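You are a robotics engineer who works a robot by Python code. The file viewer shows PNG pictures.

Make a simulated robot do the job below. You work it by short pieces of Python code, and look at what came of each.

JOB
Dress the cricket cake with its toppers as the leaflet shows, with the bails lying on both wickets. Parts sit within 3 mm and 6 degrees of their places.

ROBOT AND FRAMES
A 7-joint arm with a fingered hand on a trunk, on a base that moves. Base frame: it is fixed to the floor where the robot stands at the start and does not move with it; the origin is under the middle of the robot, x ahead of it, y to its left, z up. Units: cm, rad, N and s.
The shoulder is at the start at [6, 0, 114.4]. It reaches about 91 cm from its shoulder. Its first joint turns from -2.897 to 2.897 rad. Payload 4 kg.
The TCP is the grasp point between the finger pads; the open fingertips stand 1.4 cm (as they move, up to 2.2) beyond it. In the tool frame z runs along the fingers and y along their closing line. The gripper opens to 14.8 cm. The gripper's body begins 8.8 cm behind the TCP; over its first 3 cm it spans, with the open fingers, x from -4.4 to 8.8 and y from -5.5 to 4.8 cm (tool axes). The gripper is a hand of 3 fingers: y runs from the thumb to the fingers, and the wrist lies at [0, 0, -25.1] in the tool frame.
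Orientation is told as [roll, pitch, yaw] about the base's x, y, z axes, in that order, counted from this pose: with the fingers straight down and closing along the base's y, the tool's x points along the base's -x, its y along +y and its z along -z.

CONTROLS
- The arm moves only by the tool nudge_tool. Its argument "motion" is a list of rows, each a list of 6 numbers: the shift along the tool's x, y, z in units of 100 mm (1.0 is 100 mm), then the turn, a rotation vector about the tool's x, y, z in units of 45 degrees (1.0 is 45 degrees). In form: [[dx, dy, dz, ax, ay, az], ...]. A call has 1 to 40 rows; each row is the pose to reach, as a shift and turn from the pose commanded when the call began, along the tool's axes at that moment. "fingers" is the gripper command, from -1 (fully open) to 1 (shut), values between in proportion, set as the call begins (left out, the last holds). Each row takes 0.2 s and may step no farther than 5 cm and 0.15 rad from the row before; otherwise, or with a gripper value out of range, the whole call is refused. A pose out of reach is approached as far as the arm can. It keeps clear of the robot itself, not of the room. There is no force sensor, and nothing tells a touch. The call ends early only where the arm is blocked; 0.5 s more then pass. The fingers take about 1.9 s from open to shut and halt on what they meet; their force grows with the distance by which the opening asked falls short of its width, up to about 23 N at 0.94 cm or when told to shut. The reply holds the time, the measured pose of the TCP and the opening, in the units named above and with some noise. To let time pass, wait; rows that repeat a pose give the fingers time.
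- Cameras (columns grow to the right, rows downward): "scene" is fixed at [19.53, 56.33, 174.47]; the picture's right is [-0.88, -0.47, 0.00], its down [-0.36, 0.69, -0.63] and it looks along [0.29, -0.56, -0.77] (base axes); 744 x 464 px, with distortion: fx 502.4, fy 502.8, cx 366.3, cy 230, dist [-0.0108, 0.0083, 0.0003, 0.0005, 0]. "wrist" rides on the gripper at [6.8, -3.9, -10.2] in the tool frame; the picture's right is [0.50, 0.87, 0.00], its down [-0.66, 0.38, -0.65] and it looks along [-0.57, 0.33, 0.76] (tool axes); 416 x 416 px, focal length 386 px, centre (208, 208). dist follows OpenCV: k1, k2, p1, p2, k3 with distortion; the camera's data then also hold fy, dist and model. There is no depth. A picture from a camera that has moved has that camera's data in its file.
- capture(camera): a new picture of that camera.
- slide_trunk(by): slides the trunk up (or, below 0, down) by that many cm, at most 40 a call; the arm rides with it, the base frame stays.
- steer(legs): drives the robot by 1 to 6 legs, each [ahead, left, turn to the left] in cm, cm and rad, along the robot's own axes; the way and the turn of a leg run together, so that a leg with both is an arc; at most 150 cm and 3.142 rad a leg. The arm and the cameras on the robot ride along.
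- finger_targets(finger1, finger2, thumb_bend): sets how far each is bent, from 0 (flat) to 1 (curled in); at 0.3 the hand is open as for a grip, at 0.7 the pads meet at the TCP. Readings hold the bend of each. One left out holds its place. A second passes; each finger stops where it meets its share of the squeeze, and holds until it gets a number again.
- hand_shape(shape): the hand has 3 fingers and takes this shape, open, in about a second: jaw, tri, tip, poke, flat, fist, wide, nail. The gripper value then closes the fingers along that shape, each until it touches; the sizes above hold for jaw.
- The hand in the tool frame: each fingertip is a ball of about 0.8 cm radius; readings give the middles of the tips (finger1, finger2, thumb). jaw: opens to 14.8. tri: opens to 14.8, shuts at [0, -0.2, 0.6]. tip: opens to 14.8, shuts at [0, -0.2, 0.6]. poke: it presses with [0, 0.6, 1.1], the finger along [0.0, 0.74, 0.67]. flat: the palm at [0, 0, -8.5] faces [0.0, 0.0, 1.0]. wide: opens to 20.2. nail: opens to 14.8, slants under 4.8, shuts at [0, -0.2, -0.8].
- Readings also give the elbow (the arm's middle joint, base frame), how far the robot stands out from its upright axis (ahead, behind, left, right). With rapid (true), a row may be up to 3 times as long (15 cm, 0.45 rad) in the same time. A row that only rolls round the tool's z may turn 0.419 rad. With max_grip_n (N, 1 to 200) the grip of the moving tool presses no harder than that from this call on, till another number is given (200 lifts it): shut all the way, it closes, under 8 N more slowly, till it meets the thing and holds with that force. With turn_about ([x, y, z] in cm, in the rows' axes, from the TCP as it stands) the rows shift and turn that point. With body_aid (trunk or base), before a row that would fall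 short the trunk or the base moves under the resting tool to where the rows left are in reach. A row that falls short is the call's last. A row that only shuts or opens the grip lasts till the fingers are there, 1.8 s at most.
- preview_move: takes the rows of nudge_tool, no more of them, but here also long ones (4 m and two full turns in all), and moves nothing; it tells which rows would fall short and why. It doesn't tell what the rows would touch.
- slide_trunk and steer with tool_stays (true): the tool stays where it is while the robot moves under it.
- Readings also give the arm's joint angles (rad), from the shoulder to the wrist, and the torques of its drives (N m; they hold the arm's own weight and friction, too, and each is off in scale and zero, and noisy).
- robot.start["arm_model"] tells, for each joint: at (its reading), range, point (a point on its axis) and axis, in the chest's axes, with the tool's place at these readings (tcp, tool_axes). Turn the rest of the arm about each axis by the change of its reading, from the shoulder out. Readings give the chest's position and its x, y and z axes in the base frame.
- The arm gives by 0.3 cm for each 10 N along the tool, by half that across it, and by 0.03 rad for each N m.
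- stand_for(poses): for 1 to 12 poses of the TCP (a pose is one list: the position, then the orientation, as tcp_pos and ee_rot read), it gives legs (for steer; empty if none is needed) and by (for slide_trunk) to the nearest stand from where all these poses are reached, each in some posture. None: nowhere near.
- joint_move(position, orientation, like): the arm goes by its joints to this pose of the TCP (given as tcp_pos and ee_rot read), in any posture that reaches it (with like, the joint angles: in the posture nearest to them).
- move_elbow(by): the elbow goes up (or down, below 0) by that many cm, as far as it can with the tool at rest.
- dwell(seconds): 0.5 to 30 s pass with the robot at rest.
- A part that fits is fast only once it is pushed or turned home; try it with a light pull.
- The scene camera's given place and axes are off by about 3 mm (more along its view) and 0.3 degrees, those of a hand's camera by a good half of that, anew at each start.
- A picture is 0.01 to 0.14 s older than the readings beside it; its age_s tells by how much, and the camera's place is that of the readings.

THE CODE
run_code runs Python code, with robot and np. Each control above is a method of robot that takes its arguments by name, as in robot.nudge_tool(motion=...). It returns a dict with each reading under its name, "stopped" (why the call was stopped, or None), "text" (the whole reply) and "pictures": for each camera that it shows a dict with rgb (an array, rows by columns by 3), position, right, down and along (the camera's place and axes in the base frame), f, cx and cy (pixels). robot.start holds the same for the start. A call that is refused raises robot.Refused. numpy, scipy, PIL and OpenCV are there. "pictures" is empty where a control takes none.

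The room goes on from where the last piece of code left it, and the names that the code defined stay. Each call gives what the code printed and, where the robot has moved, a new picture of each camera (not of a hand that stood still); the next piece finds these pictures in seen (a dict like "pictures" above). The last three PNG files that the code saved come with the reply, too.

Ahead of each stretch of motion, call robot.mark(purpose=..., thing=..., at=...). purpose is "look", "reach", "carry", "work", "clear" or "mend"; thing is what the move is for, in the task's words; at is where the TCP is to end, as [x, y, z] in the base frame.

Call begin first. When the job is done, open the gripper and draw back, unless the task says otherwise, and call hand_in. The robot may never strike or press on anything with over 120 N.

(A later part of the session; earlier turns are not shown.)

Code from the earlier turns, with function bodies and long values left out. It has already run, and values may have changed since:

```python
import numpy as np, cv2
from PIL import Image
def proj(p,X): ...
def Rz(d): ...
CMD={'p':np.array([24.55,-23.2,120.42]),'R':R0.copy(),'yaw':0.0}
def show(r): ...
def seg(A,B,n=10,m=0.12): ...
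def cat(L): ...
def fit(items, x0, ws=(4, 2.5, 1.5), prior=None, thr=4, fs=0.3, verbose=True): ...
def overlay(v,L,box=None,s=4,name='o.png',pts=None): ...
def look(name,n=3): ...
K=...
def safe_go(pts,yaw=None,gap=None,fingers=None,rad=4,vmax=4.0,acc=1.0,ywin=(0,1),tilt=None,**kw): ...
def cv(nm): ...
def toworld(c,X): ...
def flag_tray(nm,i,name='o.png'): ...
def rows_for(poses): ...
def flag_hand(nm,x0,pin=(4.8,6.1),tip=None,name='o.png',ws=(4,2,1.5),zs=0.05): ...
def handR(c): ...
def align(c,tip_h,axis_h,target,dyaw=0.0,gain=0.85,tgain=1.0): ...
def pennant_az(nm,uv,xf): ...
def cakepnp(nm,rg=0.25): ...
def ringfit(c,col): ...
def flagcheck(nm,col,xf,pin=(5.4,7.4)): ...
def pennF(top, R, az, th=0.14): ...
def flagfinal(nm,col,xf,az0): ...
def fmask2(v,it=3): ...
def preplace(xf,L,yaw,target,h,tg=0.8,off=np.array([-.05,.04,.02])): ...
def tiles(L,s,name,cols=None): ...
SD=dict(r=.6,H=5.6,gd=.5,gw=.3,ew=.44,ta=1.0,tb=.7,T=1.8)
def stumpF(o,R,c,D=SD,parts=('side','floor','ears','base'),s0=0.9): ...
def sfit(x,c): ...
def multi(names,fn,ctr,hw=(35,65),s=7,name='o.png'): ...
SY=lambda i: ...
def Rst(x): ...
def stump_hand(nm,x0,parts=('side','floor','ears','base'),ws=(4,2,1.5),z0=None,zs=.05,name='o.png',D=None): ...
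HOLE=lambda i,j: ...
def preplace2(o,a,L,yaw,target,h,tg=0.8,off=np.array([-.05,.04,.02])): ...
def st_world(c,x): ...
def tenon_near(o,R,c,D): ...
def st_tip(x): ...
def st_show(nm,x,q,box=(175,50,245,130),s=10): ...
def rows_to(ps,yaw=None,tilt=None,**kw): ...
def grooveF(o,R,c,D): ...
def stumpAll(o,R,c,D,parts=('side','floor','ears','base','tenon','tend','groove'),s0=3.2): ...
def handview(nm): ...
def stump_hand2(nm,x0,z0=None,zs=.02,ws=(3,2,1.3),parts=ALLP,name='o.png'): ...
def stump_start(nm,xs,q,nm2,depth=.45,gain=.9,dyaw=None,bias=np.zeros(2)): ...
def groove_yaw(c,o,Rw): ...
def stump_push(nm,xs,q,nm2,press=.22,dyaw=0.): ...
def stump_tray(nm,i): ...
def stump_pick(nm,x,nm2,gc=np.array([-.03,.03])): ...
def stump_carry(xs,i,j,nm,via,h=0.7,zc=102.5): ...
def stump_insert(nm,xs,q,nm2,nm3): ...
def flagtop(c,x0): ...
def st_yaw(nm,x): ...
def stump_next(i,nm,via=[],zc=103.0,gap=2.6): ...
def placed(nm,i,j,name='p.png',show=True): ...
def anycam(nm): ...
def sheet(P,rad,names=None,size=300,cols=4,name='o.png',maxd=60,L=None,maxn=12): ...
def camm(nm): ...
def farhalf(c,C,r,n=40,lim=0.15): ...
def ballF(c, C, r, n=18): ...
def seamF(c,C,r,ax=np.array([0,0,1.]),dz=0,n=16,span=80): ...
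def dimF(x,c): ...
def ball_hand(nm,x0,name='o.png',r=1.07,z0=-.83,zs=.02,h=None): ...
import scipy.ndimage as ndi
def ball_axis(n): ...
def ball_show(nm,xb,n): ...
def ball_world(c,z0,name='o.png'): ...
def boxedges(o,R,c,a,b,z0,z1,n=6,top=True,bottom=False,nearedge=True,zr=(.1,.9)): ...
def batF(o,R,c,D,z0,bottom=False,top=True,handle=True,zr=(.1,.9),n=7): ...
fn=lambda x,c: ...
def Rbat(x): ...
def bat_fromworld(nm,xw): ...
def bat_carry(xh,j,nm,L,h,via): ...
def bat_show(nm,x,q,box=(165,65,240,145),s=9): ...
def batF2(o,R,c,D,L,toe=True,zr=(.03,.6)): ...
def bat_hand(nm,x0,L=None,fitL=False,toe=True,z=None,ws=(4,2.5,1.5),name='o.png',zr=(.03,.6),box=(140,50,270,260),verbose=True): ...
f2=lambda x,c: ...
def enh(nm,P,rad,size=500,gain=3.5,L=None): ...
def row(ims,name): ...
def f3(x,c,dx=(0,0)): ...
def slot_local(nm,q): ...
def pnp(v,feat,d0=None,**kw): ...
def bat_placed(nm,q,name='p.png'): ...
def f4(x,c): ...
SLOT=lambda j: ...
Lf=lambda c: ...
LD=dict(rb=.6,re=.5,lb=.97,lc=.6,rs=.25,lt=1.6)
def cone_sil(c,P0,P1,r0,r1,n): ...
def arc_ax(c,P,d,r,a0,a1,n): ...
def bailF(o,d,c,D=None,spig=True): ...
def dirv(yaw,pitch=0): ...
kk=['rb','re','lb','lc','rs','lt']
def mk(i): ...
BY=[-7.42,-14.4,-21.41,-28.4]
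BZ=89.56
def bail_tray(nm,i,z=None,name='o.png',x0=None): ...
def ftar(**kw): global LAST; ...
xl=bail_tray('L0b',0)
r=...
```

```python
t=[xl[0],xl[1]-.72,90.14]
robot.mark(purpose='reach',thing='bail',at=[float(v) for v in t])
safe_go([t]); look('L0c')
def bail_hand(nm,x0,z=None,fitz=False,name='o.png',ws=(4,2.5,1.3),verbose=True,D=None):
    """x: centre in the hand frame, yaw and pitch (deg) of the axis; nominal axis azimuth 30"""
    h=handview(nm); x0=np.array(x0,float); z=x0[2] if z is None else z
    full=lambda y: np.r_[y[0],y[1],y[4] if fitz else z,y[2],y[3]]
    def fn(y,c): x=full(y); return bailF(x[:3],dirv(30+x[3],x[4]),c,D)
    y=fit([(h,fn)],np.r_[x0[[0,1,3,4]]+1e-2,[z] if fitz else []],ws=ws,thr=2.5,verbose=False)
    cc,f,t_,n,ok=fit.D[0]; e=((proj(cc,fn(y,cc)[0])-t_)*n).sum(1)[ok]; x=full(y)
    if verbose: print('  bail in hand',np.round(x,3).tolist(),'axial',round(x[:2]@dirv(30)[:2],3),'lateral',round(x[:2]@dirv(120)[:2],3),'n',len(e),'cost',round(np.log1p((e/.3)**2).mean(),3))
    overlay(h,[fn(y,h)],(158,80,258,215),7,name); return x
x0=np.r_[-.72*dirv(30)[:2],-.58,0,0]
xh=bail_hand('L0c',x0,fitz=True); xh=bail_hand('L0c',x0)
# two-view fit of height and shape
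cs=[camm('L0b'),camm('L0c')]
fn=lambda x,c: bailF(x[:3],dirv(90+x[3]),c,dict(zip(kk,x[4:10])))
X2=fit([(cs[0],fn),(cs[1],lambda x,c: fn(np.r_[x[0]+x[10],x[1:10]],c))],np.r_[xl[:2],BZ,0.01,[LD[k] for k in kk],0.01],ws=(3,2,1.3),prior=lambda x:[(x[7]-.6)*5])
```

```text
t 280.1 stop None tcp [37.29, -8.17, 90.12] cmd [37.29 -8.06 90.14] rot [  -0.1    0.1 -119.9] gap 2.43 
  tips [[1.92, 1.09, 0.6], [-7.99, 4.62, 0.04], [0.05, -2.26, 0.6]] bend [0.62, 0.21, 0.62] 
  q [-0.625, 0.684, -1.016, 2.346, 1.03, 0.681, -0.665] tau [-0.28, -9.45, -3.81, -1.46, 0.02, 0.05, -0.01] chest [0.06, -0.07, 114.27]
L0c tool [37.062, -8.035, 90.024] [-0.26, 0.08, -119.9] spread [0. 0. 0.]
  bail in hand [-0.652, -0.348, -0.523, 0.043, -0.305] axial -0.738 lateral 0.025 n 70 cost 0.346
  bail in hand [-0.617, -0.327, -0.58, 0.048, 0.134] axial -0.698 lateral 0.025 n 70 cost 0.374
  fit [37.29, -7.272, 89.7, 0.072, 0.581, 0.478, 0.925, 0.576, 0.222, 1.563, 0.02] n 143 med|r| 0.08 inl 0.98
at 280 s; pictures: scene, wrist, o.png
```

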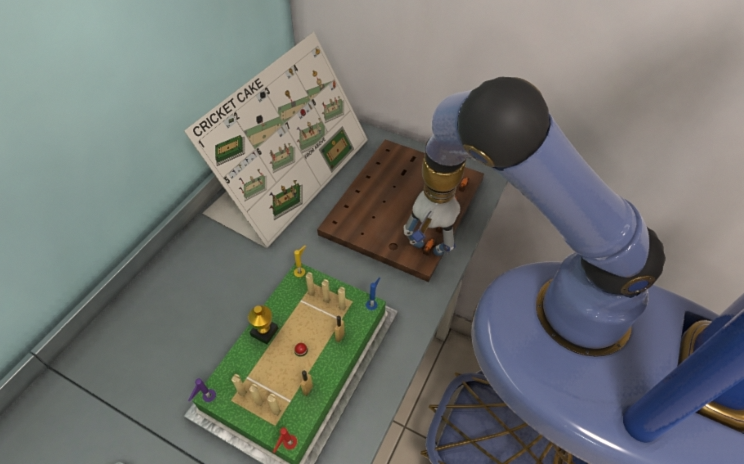

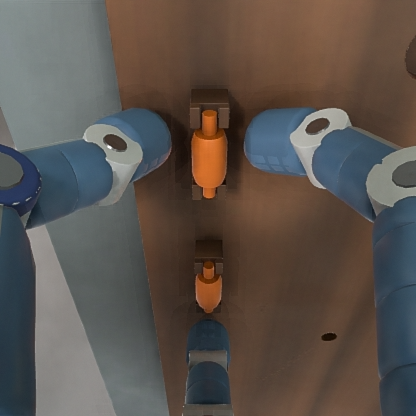

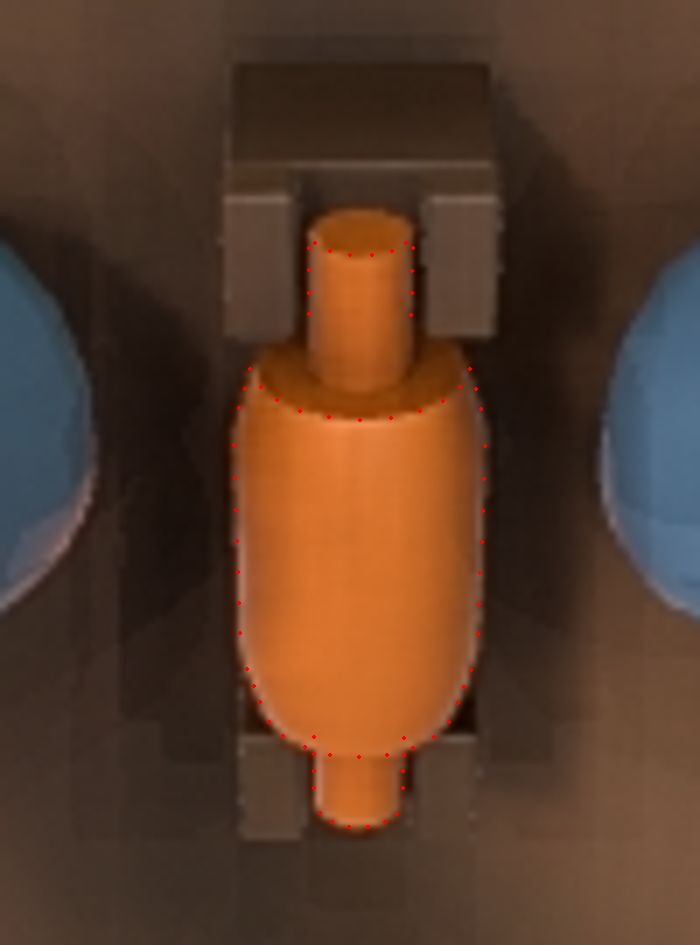

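```python
r=ftar(finger1=.675,thumb_bend=.675); look('L0d')
xh1=bail_hand('L0d',np.r_[xh[:2],-.52,0,0],fitz=True); xh1=bail_hand('L0d',np.r_[xh1[:2],-.52,xh1[3:]])
```

```text
t 281.4 stop None tcp [37.3, -8.14, 90.16] cmd [37.29 -8.06 90.14] rot [  -0.1    0.2 -119.9] gap 1.02 
  tips [[1.27, 0.82, 0.59], [-7.99, 4.62, 0.04], [0.0, -1.41, 0.59]] bend [0.66, 0.21, 0.66] 
  q [-0.625, 0.682, -1.018, 2.346, 1.03, 0.679, -0.665] tau [-0.04, -8.98, -3.72, -1.96, -0.01, 0.12, 0.05] chest [0.06, -0.05, 114.27]
L0d tool [37.076, -8.013, 90.072] [-0.19, 0.13, -119.9] spread [0. 0. 0.]
  bail in hand [-0.509, -0.23, -0.646, -0.197, 1.287] axial -0.556 lateral 0.055 n 64 cost 0.651
  bail in hand [-0.589, -0.275, -0.52, -0.297, 0.3] axial -0.647 lateral 0.057 n 61 cost 0.655
at 281 s; pictures: scene, wrist, o.png
```

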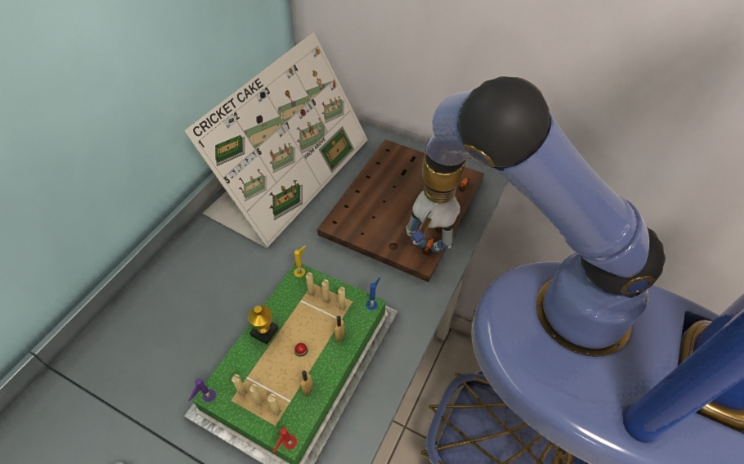

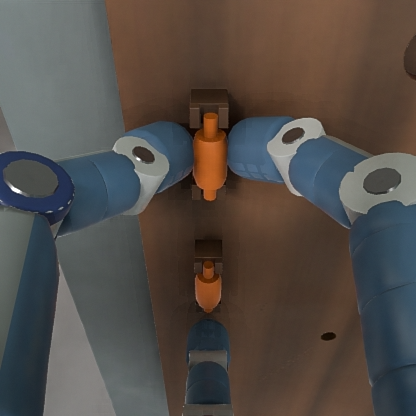

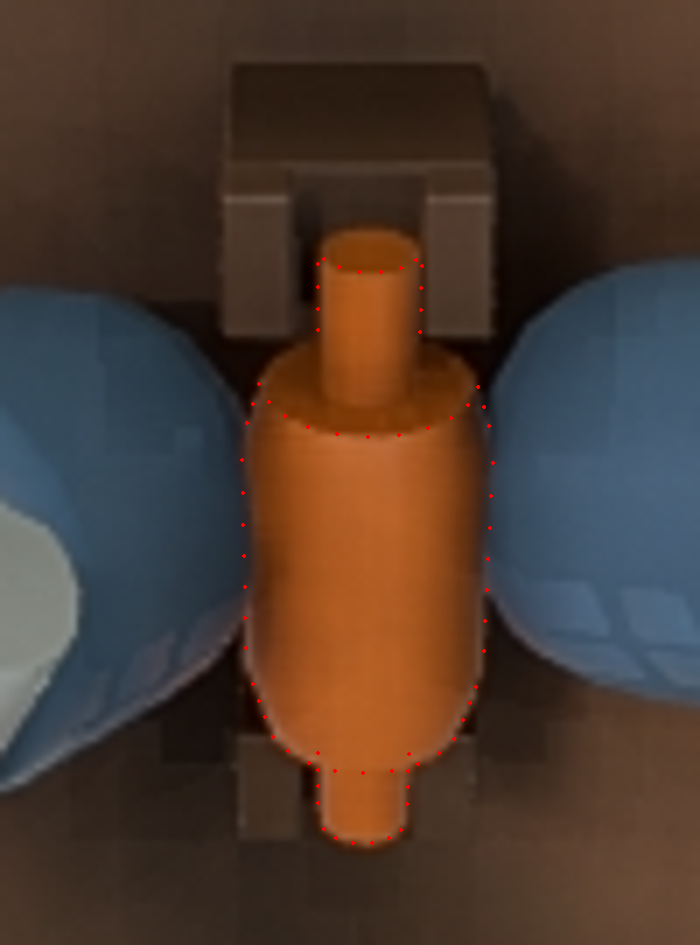

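```python
robot.mark(purpose='carry',thing='bail',at=[51.1,37.7,98.55])
p=CMD['p'].copy(); rows_to([p+[0,0,.3],p+[0,0,.8]]); look('L0e')
xh2=bail_hand('L0e',xh1,fitz=True); xh2=bail_hand('L0e',xh1)
# where the stump tops really stand
TOPS={}
for nm,i,j in (('T1a_rel',1,1),('T2a_rel',0,1),('T3a_rel',-1,1),('T4a_rel',1,-1),('T5a_rel',0,-1),('B0_rel',-1,-1)):
    x=placed(nm,i,j,show=False); TOPS[i,j]=x
```

```text
t 282.1 stop None tcp [37.19, -8.02, 90.8] cmd [37.29 -8.06 90.94] rot [  -0.1    0.2 -119.9] gap 0.95 
  tips [[1.29, 0.72, 0.54], [-7.99, 4.62, 0.04], [-0.02, -1.5, 0.84]] bend [0.67, 0.21, 0.68] 
  q [-0.646, 0.667, -1.044, 2.346, 0.998, 0.693, -0.641] tau [0.23, -8.39, -3.49, -1.95, -0.04, 0.14, 0.1] chest [0.04, -0.05, 114.27]
L0e tool [37.107, -7.951, 90.905] [-0.13, 0.05, -119.92] spread [0. 0. 0.]
  bail in hand [-0.291, -0.241, -0.917, -5.098, 2.088] axial -0.373 lateral -0.063 n 57 cost 0.942
  bail in hand [-0.535, -0.39, -0.52, -5.692, -0.933] axial -0.658 lateral -0.07 n 55 cost 0.838
  pnp [0.053, -0.013, 0.076, 0.012, 0.197, 0.087] n 168 med 0.14 inl 0.88
  tool [52.15 37.63 97.35] minus cmd [-0.03  0.04  0.06]
  fit [52.073, 37.688, 1.728, -0.383, -0.161, 97.736] n 79 med|r| 0.16 inl 0.94
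  top - hole [0.02 0.   5.66] yaw 1.1 0.83
  pnp [-0.05, 0.021, 0.086, -0.034, -0.161, 0.16] n 188 med 0.14 inl 0.95
  tool [48.44 37.6  97.45] minus cmd [-0.12  0.05  0.08]
  fit [48.63, 37.659, -0.082, -0.19, -0.483, 97.679] n 79 med|r| 0.14 inl 0.89
  top - hole [-0.03 -0.02  5.6 ] yaw -0.1 0.93
  pnp [-0.072, -0.049, 0.018, -0.011, -0.222, 0.017] n 204 med 0.1 inl 0.91
  tool [45.22 37.7  97.42] minus cmd [-0.1   0.04  0.07]
  fit [45.257, 37.609, -1.481, -0.116, -0.495, 97.733] n 77 med|r| 0.16 inl 0.83
  top - hole [-0.   -0.07  5.66] yaw -1.5 0.83
  pnp [0.067, -0.008, 0.077, 0.046, 0.148, 0.022] n 75 med 0.12 inl 0.93
  tool [52.09 15.8  97.37] minus cmd [-0.07  0.06  0.04]
  fit [52.117, 15.671, 1.823, -0.478, -0.27, 97.746] n 75 med|r| 0.14 inl 0.92
  top - hole [ 0.02 -0.02  5.67] yaw 2.0 0.68
  pnp [-0.014, -0.034, 0.15, 0.028, 0.037, 0.034] n 98 med 0.12 inl 0.82
  tool [48.74 15.79 97.5 ] minus cmd [-0.07  0.07  0.09]
  fit [48.706, 15.65, -1.495, -0.302, -0.325, 97.744] n 78 med|r| 0.17 inl 0.88
  top - hole [ 0.01 -0.03  5.67] yaw -1.2 0.46
  pnp [-0.004, -0.15, 0.104, 0.002, -0.073, 0.086] n 106 med 0.13 inl 0.83
  tool [45.15 15.66 97.33] minus cmd [-0.04  0.02  0.01]
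  fit [45.308, 15.675, -0.147, -0.539, -0.459, 97.745] n 79 med|r| 0.17 inl 0.87
  top - hole [0.01 0.   5.67] yaw -0.3 0.68
at 282 s; pictures: scene, wrist, o.png
```

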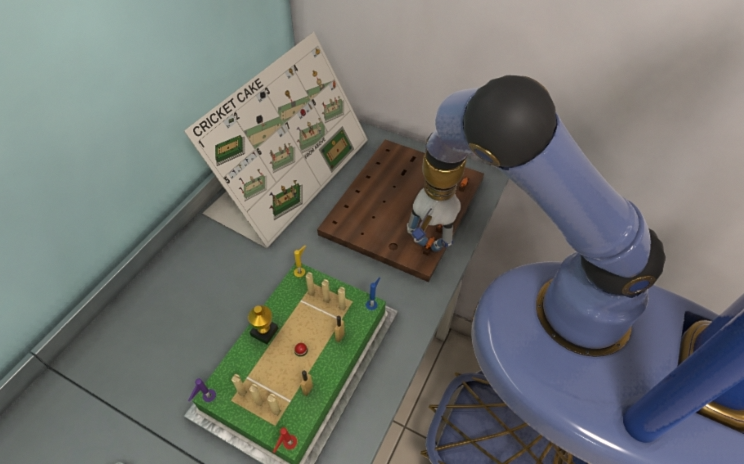

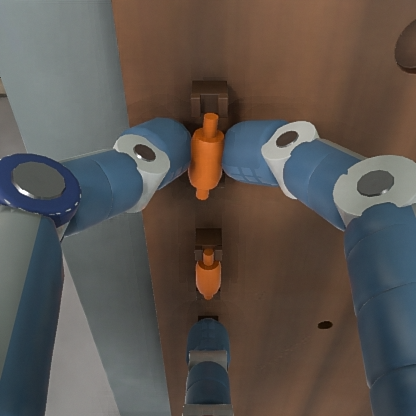

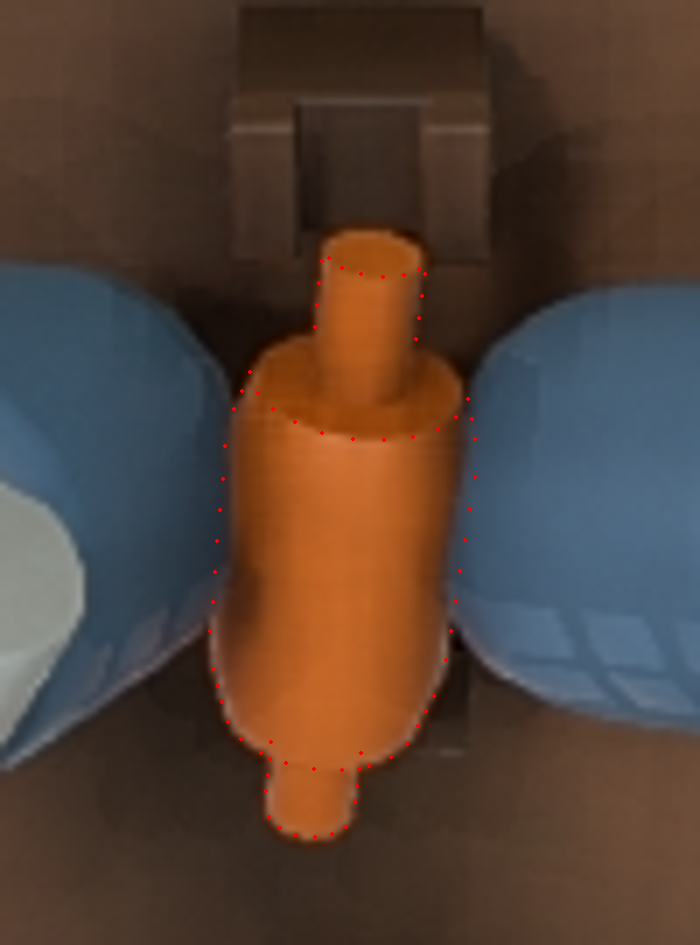

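```python
r=robot.dwell(seconds=0.7); LAST=r; show(r); look('L0f')
def bailF2(o,d,c,D=None):
    D=D or LD; o=np.array(o,float); E=[]
    for s in (1,-1):
        e=d*s; E.append(arc_ax(c,o+e*D['lb'],e,D['re'],-60,60,11))
        near=(c['position']-o)@e>0
        E.append(cone_sil(c,o+e*(D['lb']+(.1 if near else .36)),o+e*(D['lt']-.05),D['rs'],D['rs'],6)); E.append(arc_ax(c,o+e*D['lt'],e,D['rs'],-60,60,7))
        if near:
            E.append(arc_ax(c,o+e*D['lt'],e,D['rs'],120,240,7)); E.append(arc_ax(c,o+e*D['lb'],e,D['re'],100,140,4)); E.append(arc_ax(c,o+e*D['lb'],e,D['re'],220,260,4))
        else: E.append(cone_sil(c,o+e*(D['lc']+.08),o+e*(D['lb']-.06),D['rb']-.2*(D['rb']-D['re']),D['re']+.15*(D['rb']-D['re']),4))
    return cat(E)
def bail_hand(nm,x0,z=None,fitz=False,name='o.png',ws=(4,2.5,1.3),verbose=True,D=None):
    h=handview(nm); x0=np.array(x0,float); z=x0[2] if z is None else z
    full=lambda y: np.r_[y[0],y[1],y[4] if fitz else z,y[2],y[3]]
    def fn(y,c): x=full(y); return bailF2(x[:3],dirv(30+x[3],x[4]),c,D)
    y=fit([(h,fn)],np.r_[x0[[0,1,3,4]]+1e-2,[z] if fitz else []],ws=ws,thr=2.5,verbose=False)
    cc,f,t_,n,ok=fit.D[0]; e=((proj(cc,fn(y,cc)[0])-t_)*n).sum(1)[ok]; x=full(y)
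    if verbose: print('  bail in hand',np.round(x,3).tolist(),'axial',round(x[:2]@dirv(30)[:2],3),'lateral',round(x[:2]@dirv(120)[:2],3),'n',len(e),'cost',round(np.log1p((e/.3)**2).mean(),3))
    overlay(h,[fn(y,h)],(158,90,258,215),7,name); return x
# shape with these features, from the view in the blocks (axis level, z taken as -0.52)
h=handview('L0c'); k2=['re','lb','rs','lt']
y=fit([(h,lambda x,c: bailF2([x[0],x[1],-.52],dirv(30+x[2]),c,dict(LD,**dict(zip(k2,x[3:])))))],np.r_[xh[:2],.05,[LD[k] for k in k2]],ws=(3,2,1.3),thr=2.5)
LD.update(dict(zip(k2,y[3:])))
for nm in ('L0c','L0d','L0e','L0f'):
    x=bail_hand(nm,xh2 if nm>'L0d' else xh1,fitz=True)
xh3=x
```

```text
t 282.8 stop None tcp [37.21, -8.04, 90.78] cmd [37.29 -8.06 90.94] rot [  -0.1    0.2 -119.9] gap 0.95 
  tips [[1.29, 0.72, 0.54], [-7.99, 4.62, 0.04], [-0.02, -1.5, 0.84]] bend [0.67, 0.21, 0.68] 
  q [-0.646, 0.668, -1.044, 2.344, 0.998, 0.693, -0.641] tau [0.0, -8.77, -3.67, -1.79, -0.03, 0.08, 0.05] chest [0.06, -0.05, 114.27]
L0f tool [37.125, -7.963, 90.887] [-0.15, 0.02, -119.96] spread [0. 0. 0.]
  fit [-0.642, -0.343, 0.034, 0.472, 0.934, 0.222, 1.579] n 83 med|r| 0.11 inl 0.95
  bail in hand [-0.64, -0.342, -0.523, 0.033, 0.084] axial -0.725 lateral 0.024 n 83 cost 0.409
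  bail in hand [-0.564, -0.261, -0.539, -0.286, 0.844] axial -0.619 lateral 0.056 n 82 cost 0.465
  bail in hand [-0.493, -0.371, -0.564, -5.609, 0.036] axial -0.613 lateral -0.074 n 81 cost 0.361
  bail in hand [-0.498, -0.376, -0.559, -5.572, -0.094] axial -0.619 lateral -0.077 n 80 cost 0.331
at 283 s; pictures: scene, wrist, o.png
```

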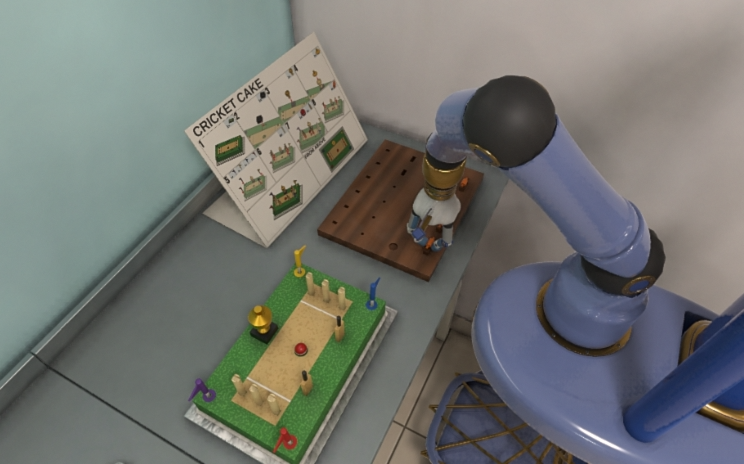

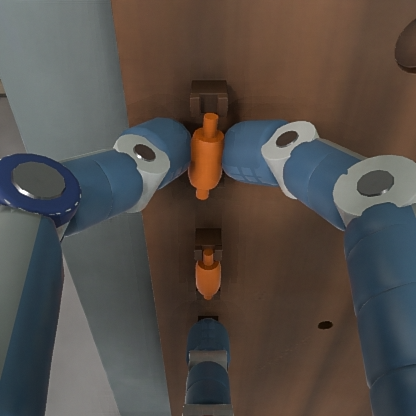

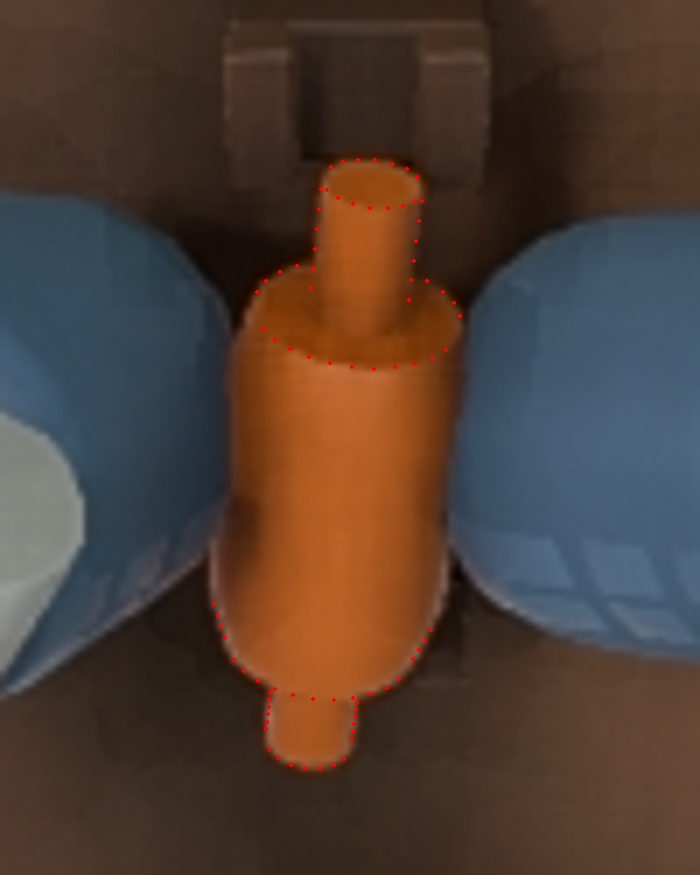

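```python
ZG=97.72+.222
def bail_target(i,j):
    a,b=TOPS[0,j],TOPS[i,j]; m=(a[:2]+b[:2])/2+[.02*i,0]; d=(b[:2]-a[:2])*i
    return np.r_[m,ZG],np.degrees(np.arctan2(d[1],d[0]))
def bail_carry(xh,i,j,nm,h=1.0,via=[]):
    q,az=bail_target(i,j); yaw=az-30-xh[3]
    t=q+[0,0,h]-Rz(yaw)@xh[:3]-np.array([-.07,.05,.04]); p=CMD['p'].copy()
    robot.mark(purpose='carry',thing='bail',at=[float(t[0]),float(t[1]),float(t[2]-h)])
    safe_go([[p[0],p[1],103.2]]+via+[[t[0],t[1],103.4],t],yaw=yaw,tilt=np.zeros(3),rad=3.5,ywin=(.2,.85),vmax=3.6,acc=.85)
    look(nm); cakepnp(nm); return q,az
q,az=bail_carry(xh3,1,1,'L0g')
xh4=bail_hand('L0g',xh3,fitz=True)
def bail_show(nm,xh,q,az,box=(158,70,258,215),s=7):
    c=cv(nm); o=toworld(c,xh[:3]); d=handR(c)@dirv(30+xh[3],xh[4]); e=(np.degrees(np.arctan2(d[1],d[0]))-az+90)%180-90
    print('  bail - place',np.round(o-q,3),'yaw',round(e,2),'pitch',round(np.degrees(np.arcsin(d[2])),2)); j=1 if q[1]>26 else -1
    L=[stumpAll([x[0],x[1],97.72],Rz(x[2]),c,SD,('floor','ears'),s0=.9) for x in (TOPS[i,j] for i in (-1,0,1))]
    a=overlay(c,[cat(L)],box,s,None); b=overlay(c,[],box,s,None); row([a,b],'p.png'); return o,d,e
bail_show('L0g',xh4,q,az)
```

```text
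t 288.1 stop None tcp [50.93, 37.65, 99.45] cmd [51.05 37.77 99.46] rot [  0.   -0.1 -23.9] gap 0.96 
  tips [[1.06, 0.75, 0.48], [-8.08, 4.73, 0.05], [-0.02, -1.5, 0.84]] bend [0.67, 0.21, 0.68] 
  q [-1.091, 0.974, -0.792, 1.134, 0.663, 1.278, -0.803] tau [0.36, -15.35, -4.02, -3.68, 0.05, 0.05, 0.03] chest [0.05, -0.03, 114.26]
L0g tool [50.909, 37.877, 99.463] [0.09, 0.02, -23.96] spread [0. 0. 0.]
  pnp [-0.035, -0.035, 0.081, -0.076, 0.235, 0.094] n 76 med 0.08 inl 0.92
  tool [50.87 37.84 99.54] minus cmd [-0.17  0.08  0.08]
  bail in hand [-0.417, -0.334, -0.616, -4.806, 0.115] axial -0.528 lateral -0.081 n 81 cost 0.554
  bail - place [-0.02  0.03  0.99] yaw 0.84 pitch -0.11
at 288 s; pictures: scene, wrist, o.png, p.png
```

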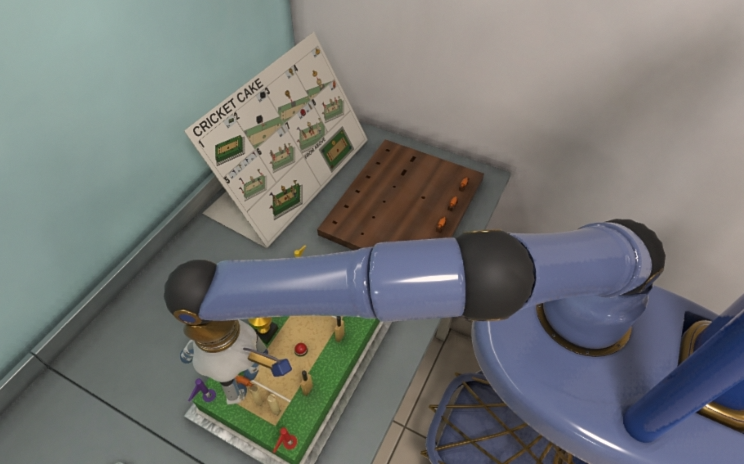

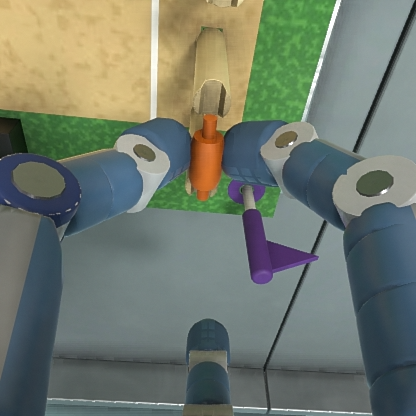

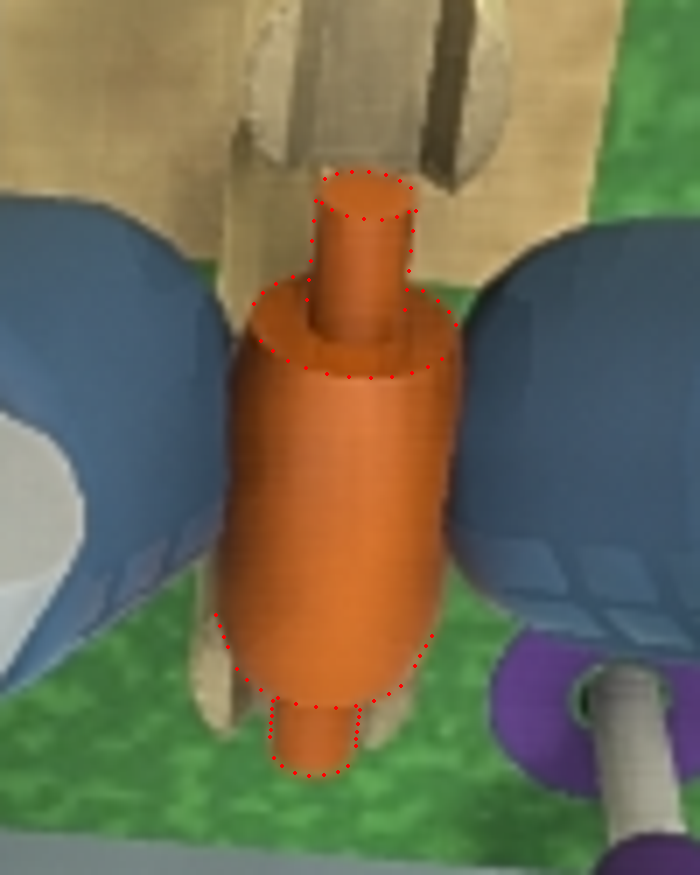

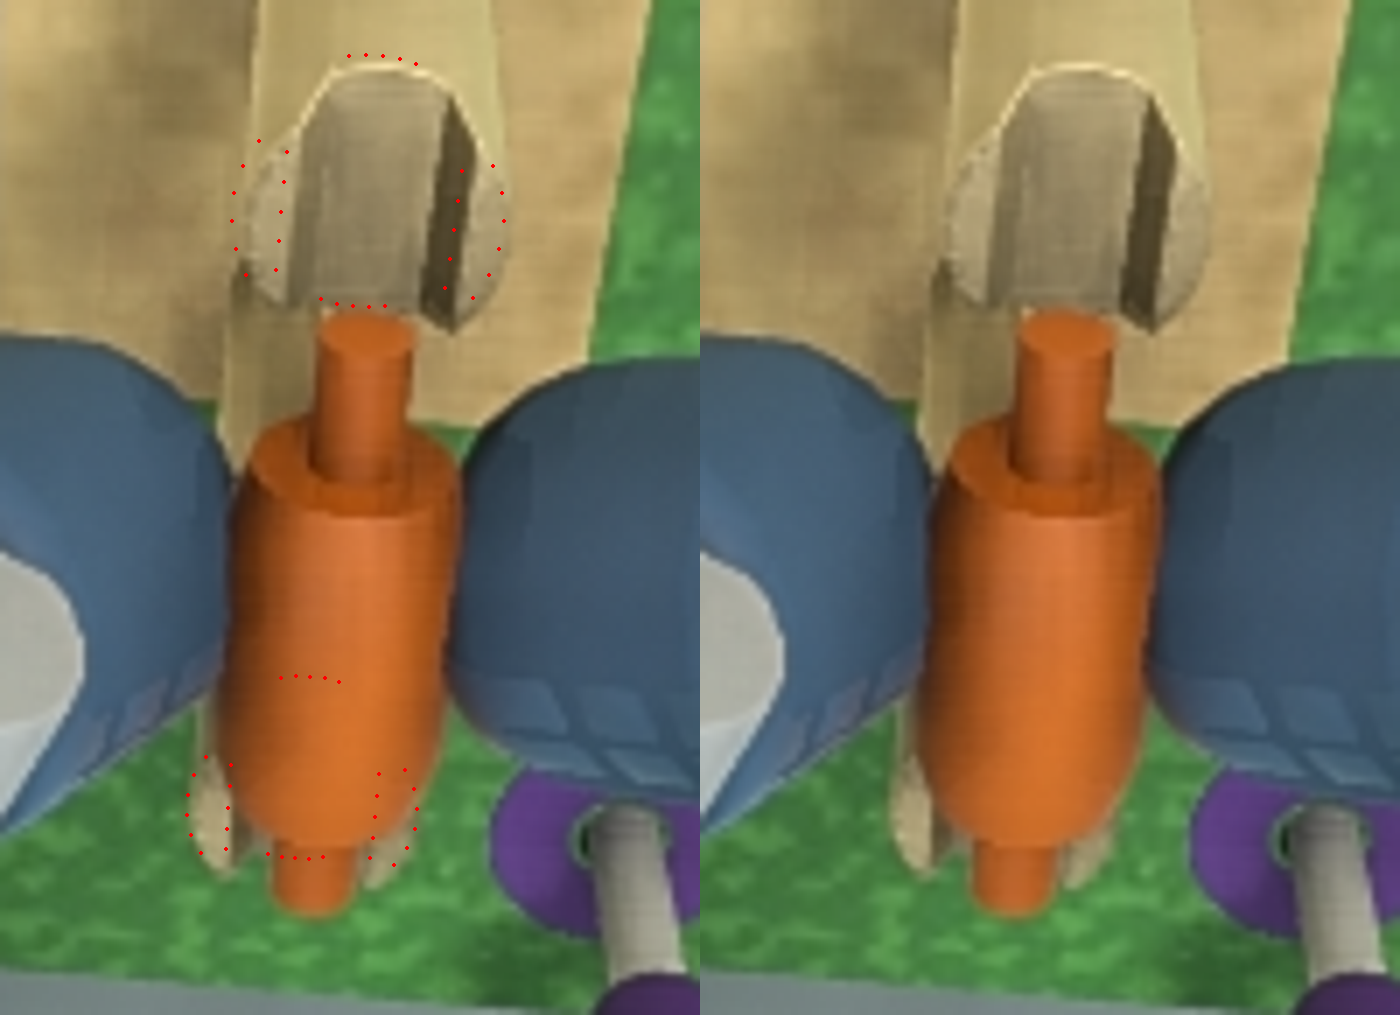

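```python
def orange(c):
    g=c['rgb'].astype(float); m=(g[...,0]>1.45*g[...,1])&(g[...,0]>2.2*g[...,2]); return ndi.binary_dilation(m,iterations=2)
def topF(x,c):
    o=np.array([x[0],x[1],97.72]); R=Rz(x[2]); F=stumpF(o,R,c,SD,parts=('floor','ears')); xe=np.sqrt(SD['r']**2-SD['gw']**2); loc=lambda F:(F[0]@R.T+o,F[1]@R.T)
    return cat([F]+[loc(seg([-xe,s*SD['gw'],0],[xe,s*SD['gw'],0],6,.15)) for s in (1,-1)])
def tops_local(nm,j,ii):
    c=camm(nm); c['mask']=c['mask']|orange(c); out={}
    for i in ii:
        T=TOPS[i,j]; x=fit([(c,topF)],T[:3],ws=(2.5,1.5,1.2),thr=2.5,prior=lambda x:[(x[0]-T[0])*6,(x[1]-T[1])*3,(x[2]-T[2])*.3],verbose=False)
        n=int(fit.D[0][4].sum()); out[i]=x; print('  stump',i,'shift',np.round(x-T[:3],3),'n',n)
    tops_local.c=c; return out
TL=tops_local('L0g',1,(0,1))
overlay(tops_local.c,[topF(TL[0],tops_local.c),topF(TL[1],tops_local.c)],(158,70,258,215),7,'q.png')
def bail_lower(nm,xh,q,az,nm2,h=.07):
    c=cv(nm); o,d,e=bail_show(nm,xh,q,az); dy=-e*.8 if abs(e)>1.2 else 0.
    o2=c['tp']+Rz(dy)@(o-c['tp']); dd=q+[0,0,h]-o2; p=CMD['p']+dd
    rows_to([p+[0,0,z] for z in (-dd[2]*.7,-dd[2]*.42,-dd[2]*.18,0)],yaw=CMD['yaw']+dy)
    look(nm2); cakepnp(nm2); return bail_hand(nm2,xh,fitz=True)
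sh=(TL[0][:2]-TOPS[0,1][:2])*.7+(TL[1][:2]-TOPS[1,1][:2])*.3; print(sh)
xh4=bail_hand('L0g',xh4,z=-.59)
xh5=bail_lower('L0g',xh4,q+np.r_[sh,0],az,'L0h'); bail_show('L0h',xh5,q,az); TL=tops_local('L0h',1,(0,1))
```

```text
stump 0 shift [ 0.07  0.05 -0.23] n 39
  stump 1 shift [0.01 0.02 0.07] n 12
[0.05 0.04]
  bail in hand [-0.433, -0.343, -0.59, -4.786, -0.096] axial -0.546 lateral -0.08 n 81 cost 0.572
  bail - place [-0.09 -0.01  1.01] yaw 0.86 pitch -0.32
t 289.2 stop None tcp [51.05, 37.7, 98.5] cmd [51.13 37.78 98.52] rot [  0.   -0.1 -23.9] gap 0.96 
  tips [[1.06, 0.75, 0.48], [-8.08, 4.73, 0.05], [-0.02, -1.5, 0.84]] bend [0.67, 0.21, 0.68] 
  q [-1.084, 0.986, -0.784, 1.14, 0.667, 1.258, -0.808] tau [-0.01, -16.06, -4.09, -3.33, 0.02, 0.03, 0.0] chest [0.06, -0.04, 114.26]
L0h tool [51.021, 37.768, 98.458] [-0.02, 0.09, -24.01] spread [0. 0. 0.]
  pnp [0.034, 0.025, 0.125, -0.013, 0.007, 0.07] n 71 med 0.1 inl 0.92
  tool [51.05 37.79 98.58] minus cmd [-0.08  0.01  0.07]
  bail in hand [-0.421, -0.328, -0.617, -4.444, 0.093] axial -0.528 lateral -0.074 n 82 cost 0.665
  bail - place [ 0.17 -0.01  0.03] yaw 1.13 pitch -0.01
  stump 0 shift [ 0.02  0.06 -0.12] n 38
  stump 1 shift [ 0.02  0.02 -0.3 ] n 29
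at 289 s; pictures: scene, wrist, q.png, o.png, p.png
```

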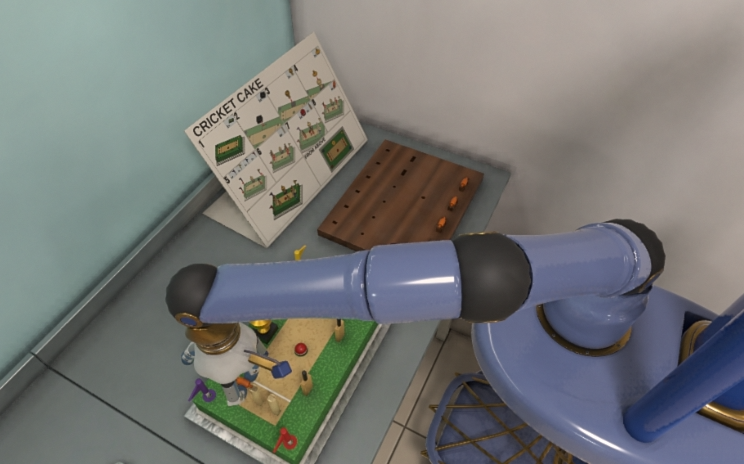

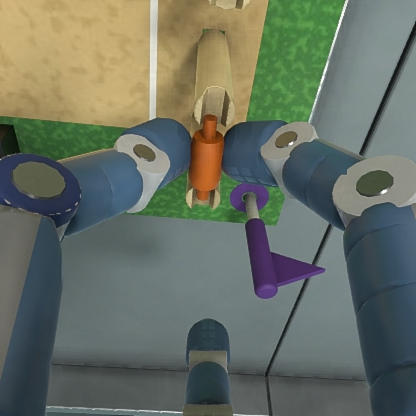

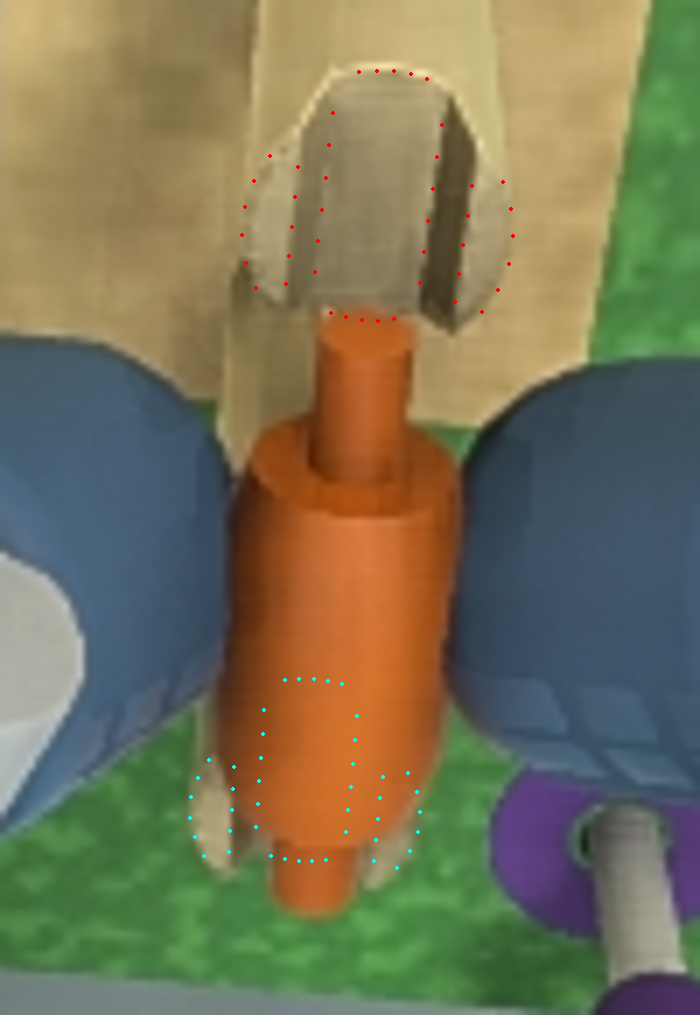

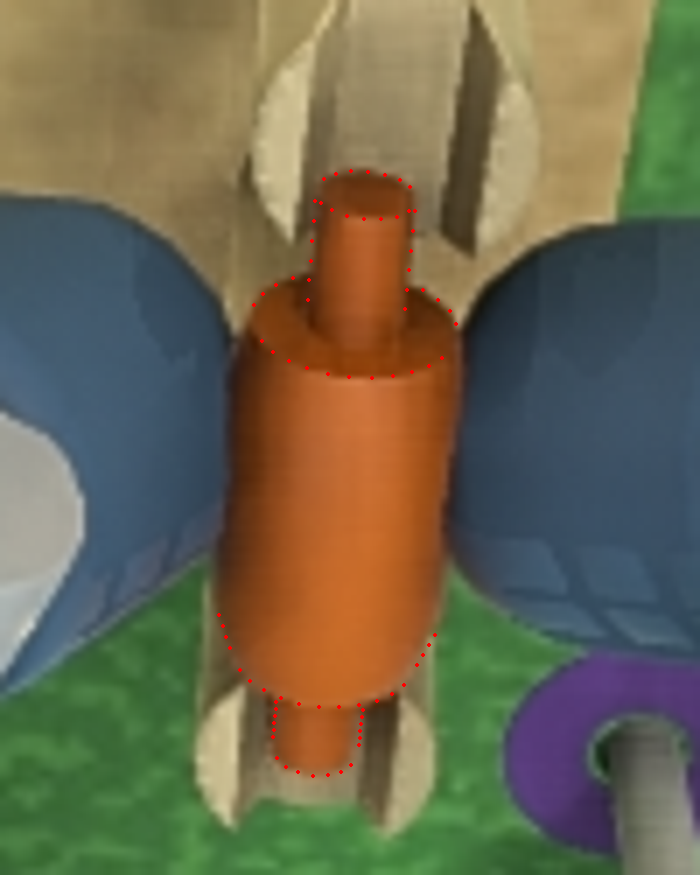

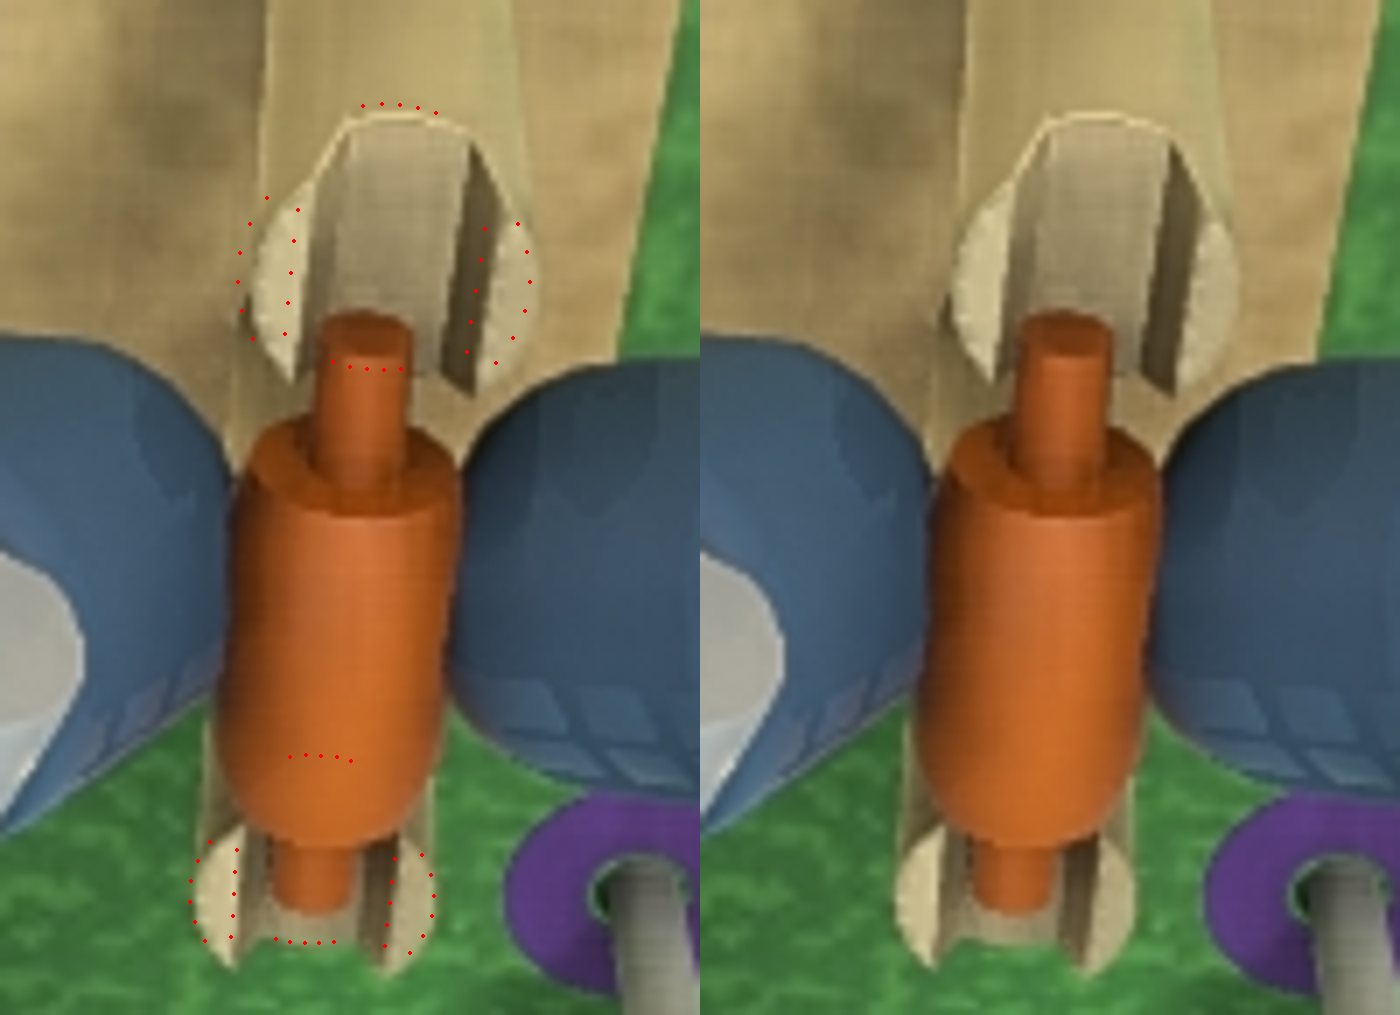

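```python
def bail_placed(nm,i,j,name='o.png',box=(158,70,258,215)):
    cakepnp(nm); c=camm(nm); q,az=bail_target(i,j)
    fn=lambda x,c: cat([bailF2(x[:3],dirv(x[3],x[4]),c),cone_sil(c,np.array(x[:3])-dirv(x[3],x[4])*.5,np.array(x[:3])+dirv(x[3],x[4])*.5,LD['rb'],LD['rb'],7)])
    x=fit([(c,fn)],np.r_[q,az+.01,.01],ws=(5,3,2,1.3),thr=2.5); print('  bail - place',np.round(x[:3]-q,2),'yaw',round(x[3]-K['th'],1),'pitch',round(x[4],1))
    row([overlay(c,[fn(x,c)],box,7,None),overlay(c,[],box,7,None)],name); return x
p=CMD['p'].copy(); robot.mark(purpose='clear',thing='bail',at=[float(p[0]),float(p[1]),103.2])
r=ftar(finger1=.62,thumb_bend=.62); look('L0i'); PL={}; PL[1,1]=bail_placed('L0i',1,1); TL=tops_local('L0i',1,(0,1))
```

```text
t 290.5 stop None tcp [51.05, 37.69, 98.5] cmd [51.13 37.78 98.52] rot [  0.   -0.1 -23.9] gap 2.2 
  tips [[1.71, 0.99, 0.65], [-8.08, 4.73, 0.05], [-0.01, -2.26, 0.59]] bend [0.64, 0.21, 0.62] 
  q [-1.084, 0.986, -0.784, 1.14, 0.667, 1.26, -0.808] tau [-0.02, -16.1, -4.11, -3.52, -0.06, 0.1, 0.08] chest [0.06, -0.04, 114.26]
L0i tool [51.019, 37.766, 98.456] [-0.04, 0.09, -24.0] spread [0. 0. 0.]
  pnp [0.031, 0.017, 0.128, -0.006, 0.01, 0.099] n 85 med 0.12 inl 0.94
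  tool [51.05 37.78 98.58] minus cmd [-0.08  0.    0.07]
  fit [50.457, 37.642, 97.957, 0.109, -0.058] n 94 med|r| 0.17 inl 0.88
  bail - place [ 0.09 -0.03  0.01] yaw 0.0 pitch -0.1
  stump 0 shift [0.02 0.06 0.12] n 38
  stump 1 shift [0.02 0.02 0.01] n 31
at 290 s; pictures: scene, wrist, o.png
```

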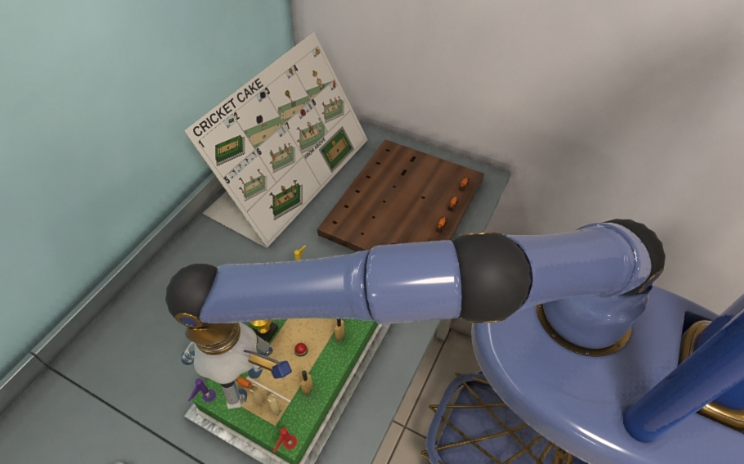

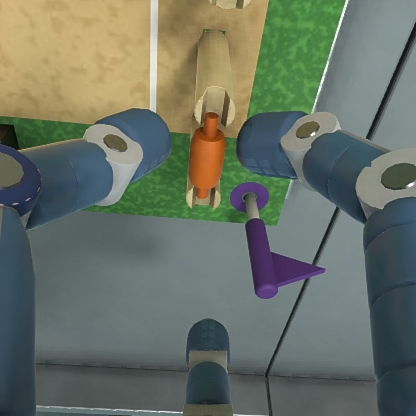

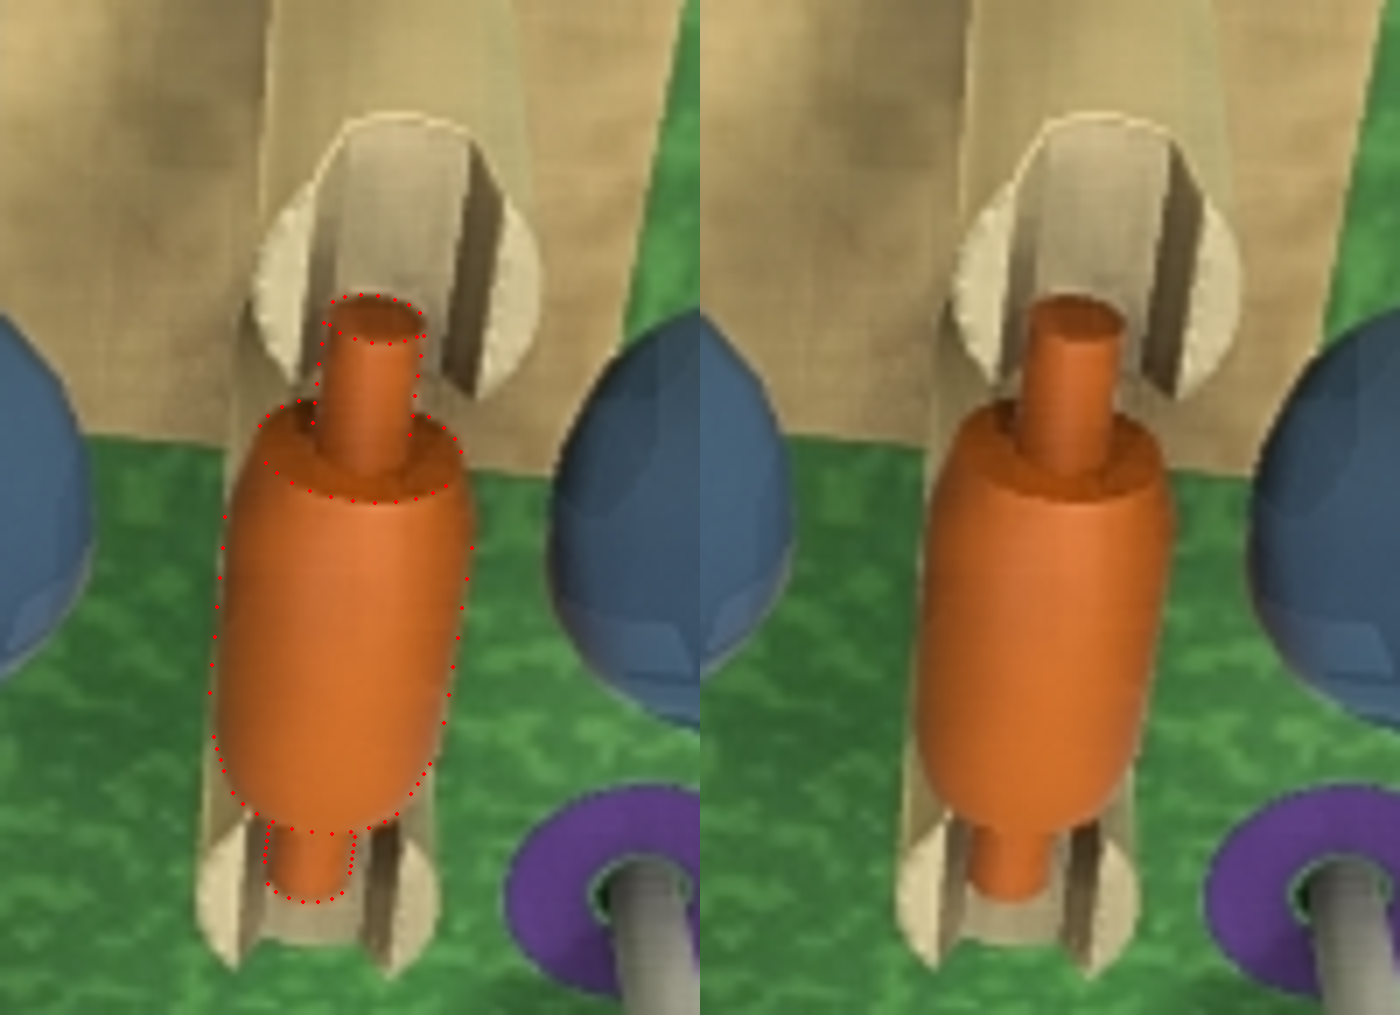

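```python
BZ=89.6
def bail_next(i,nm):
    p=CMD['p'].copy(); t=[37.29,BY[i]+.07-.72,93.0]
    robot.mark(purpose='reach',thing='bail',at=[t[0],t[1],90.14])
    safe_go([[p[0],p[1],103.4],[t[0]+.5,t[1]+2,102.5],t],yaw=-120,tilt=np.zeros(3),rad=3.0,ywin=(.18,.8))
    look(nm); return bail_tray(nm,i)
xl=bail_next(1,'L1a')
```

```text
t 295.6 stop None tcp [37.32, -15.0, 92.8] cmd [ 37.29 -15.05  93.  ] rot [   0.1    0.1 -119.7] gap 2.42 
  tips [[1.85, 1.07, 0.68], [-8.08, 4.73, 0.05], [-0.01, -2.26, 0.59]] bend [0.62, 0.21, 0.62] 
  q [-0.449, 0.654, -1.068, 2.257, 0.897, 0.754, -0.735] tau [-0.43, -9.44, -4.04, -2.0, 0.0, 0.04, 0.02] chest [0.06, -0.05, 114.33]
L1a tool [37.177, -14.924, 92.94] [0.0, 0.17, -119.77] spread [0. 0. 0.]
  fit [37.27, -14.418, 0.226] n 72 med|r| 0.19 inl 0.97
at 296 s; pictures: scene, wrist, o.png
```

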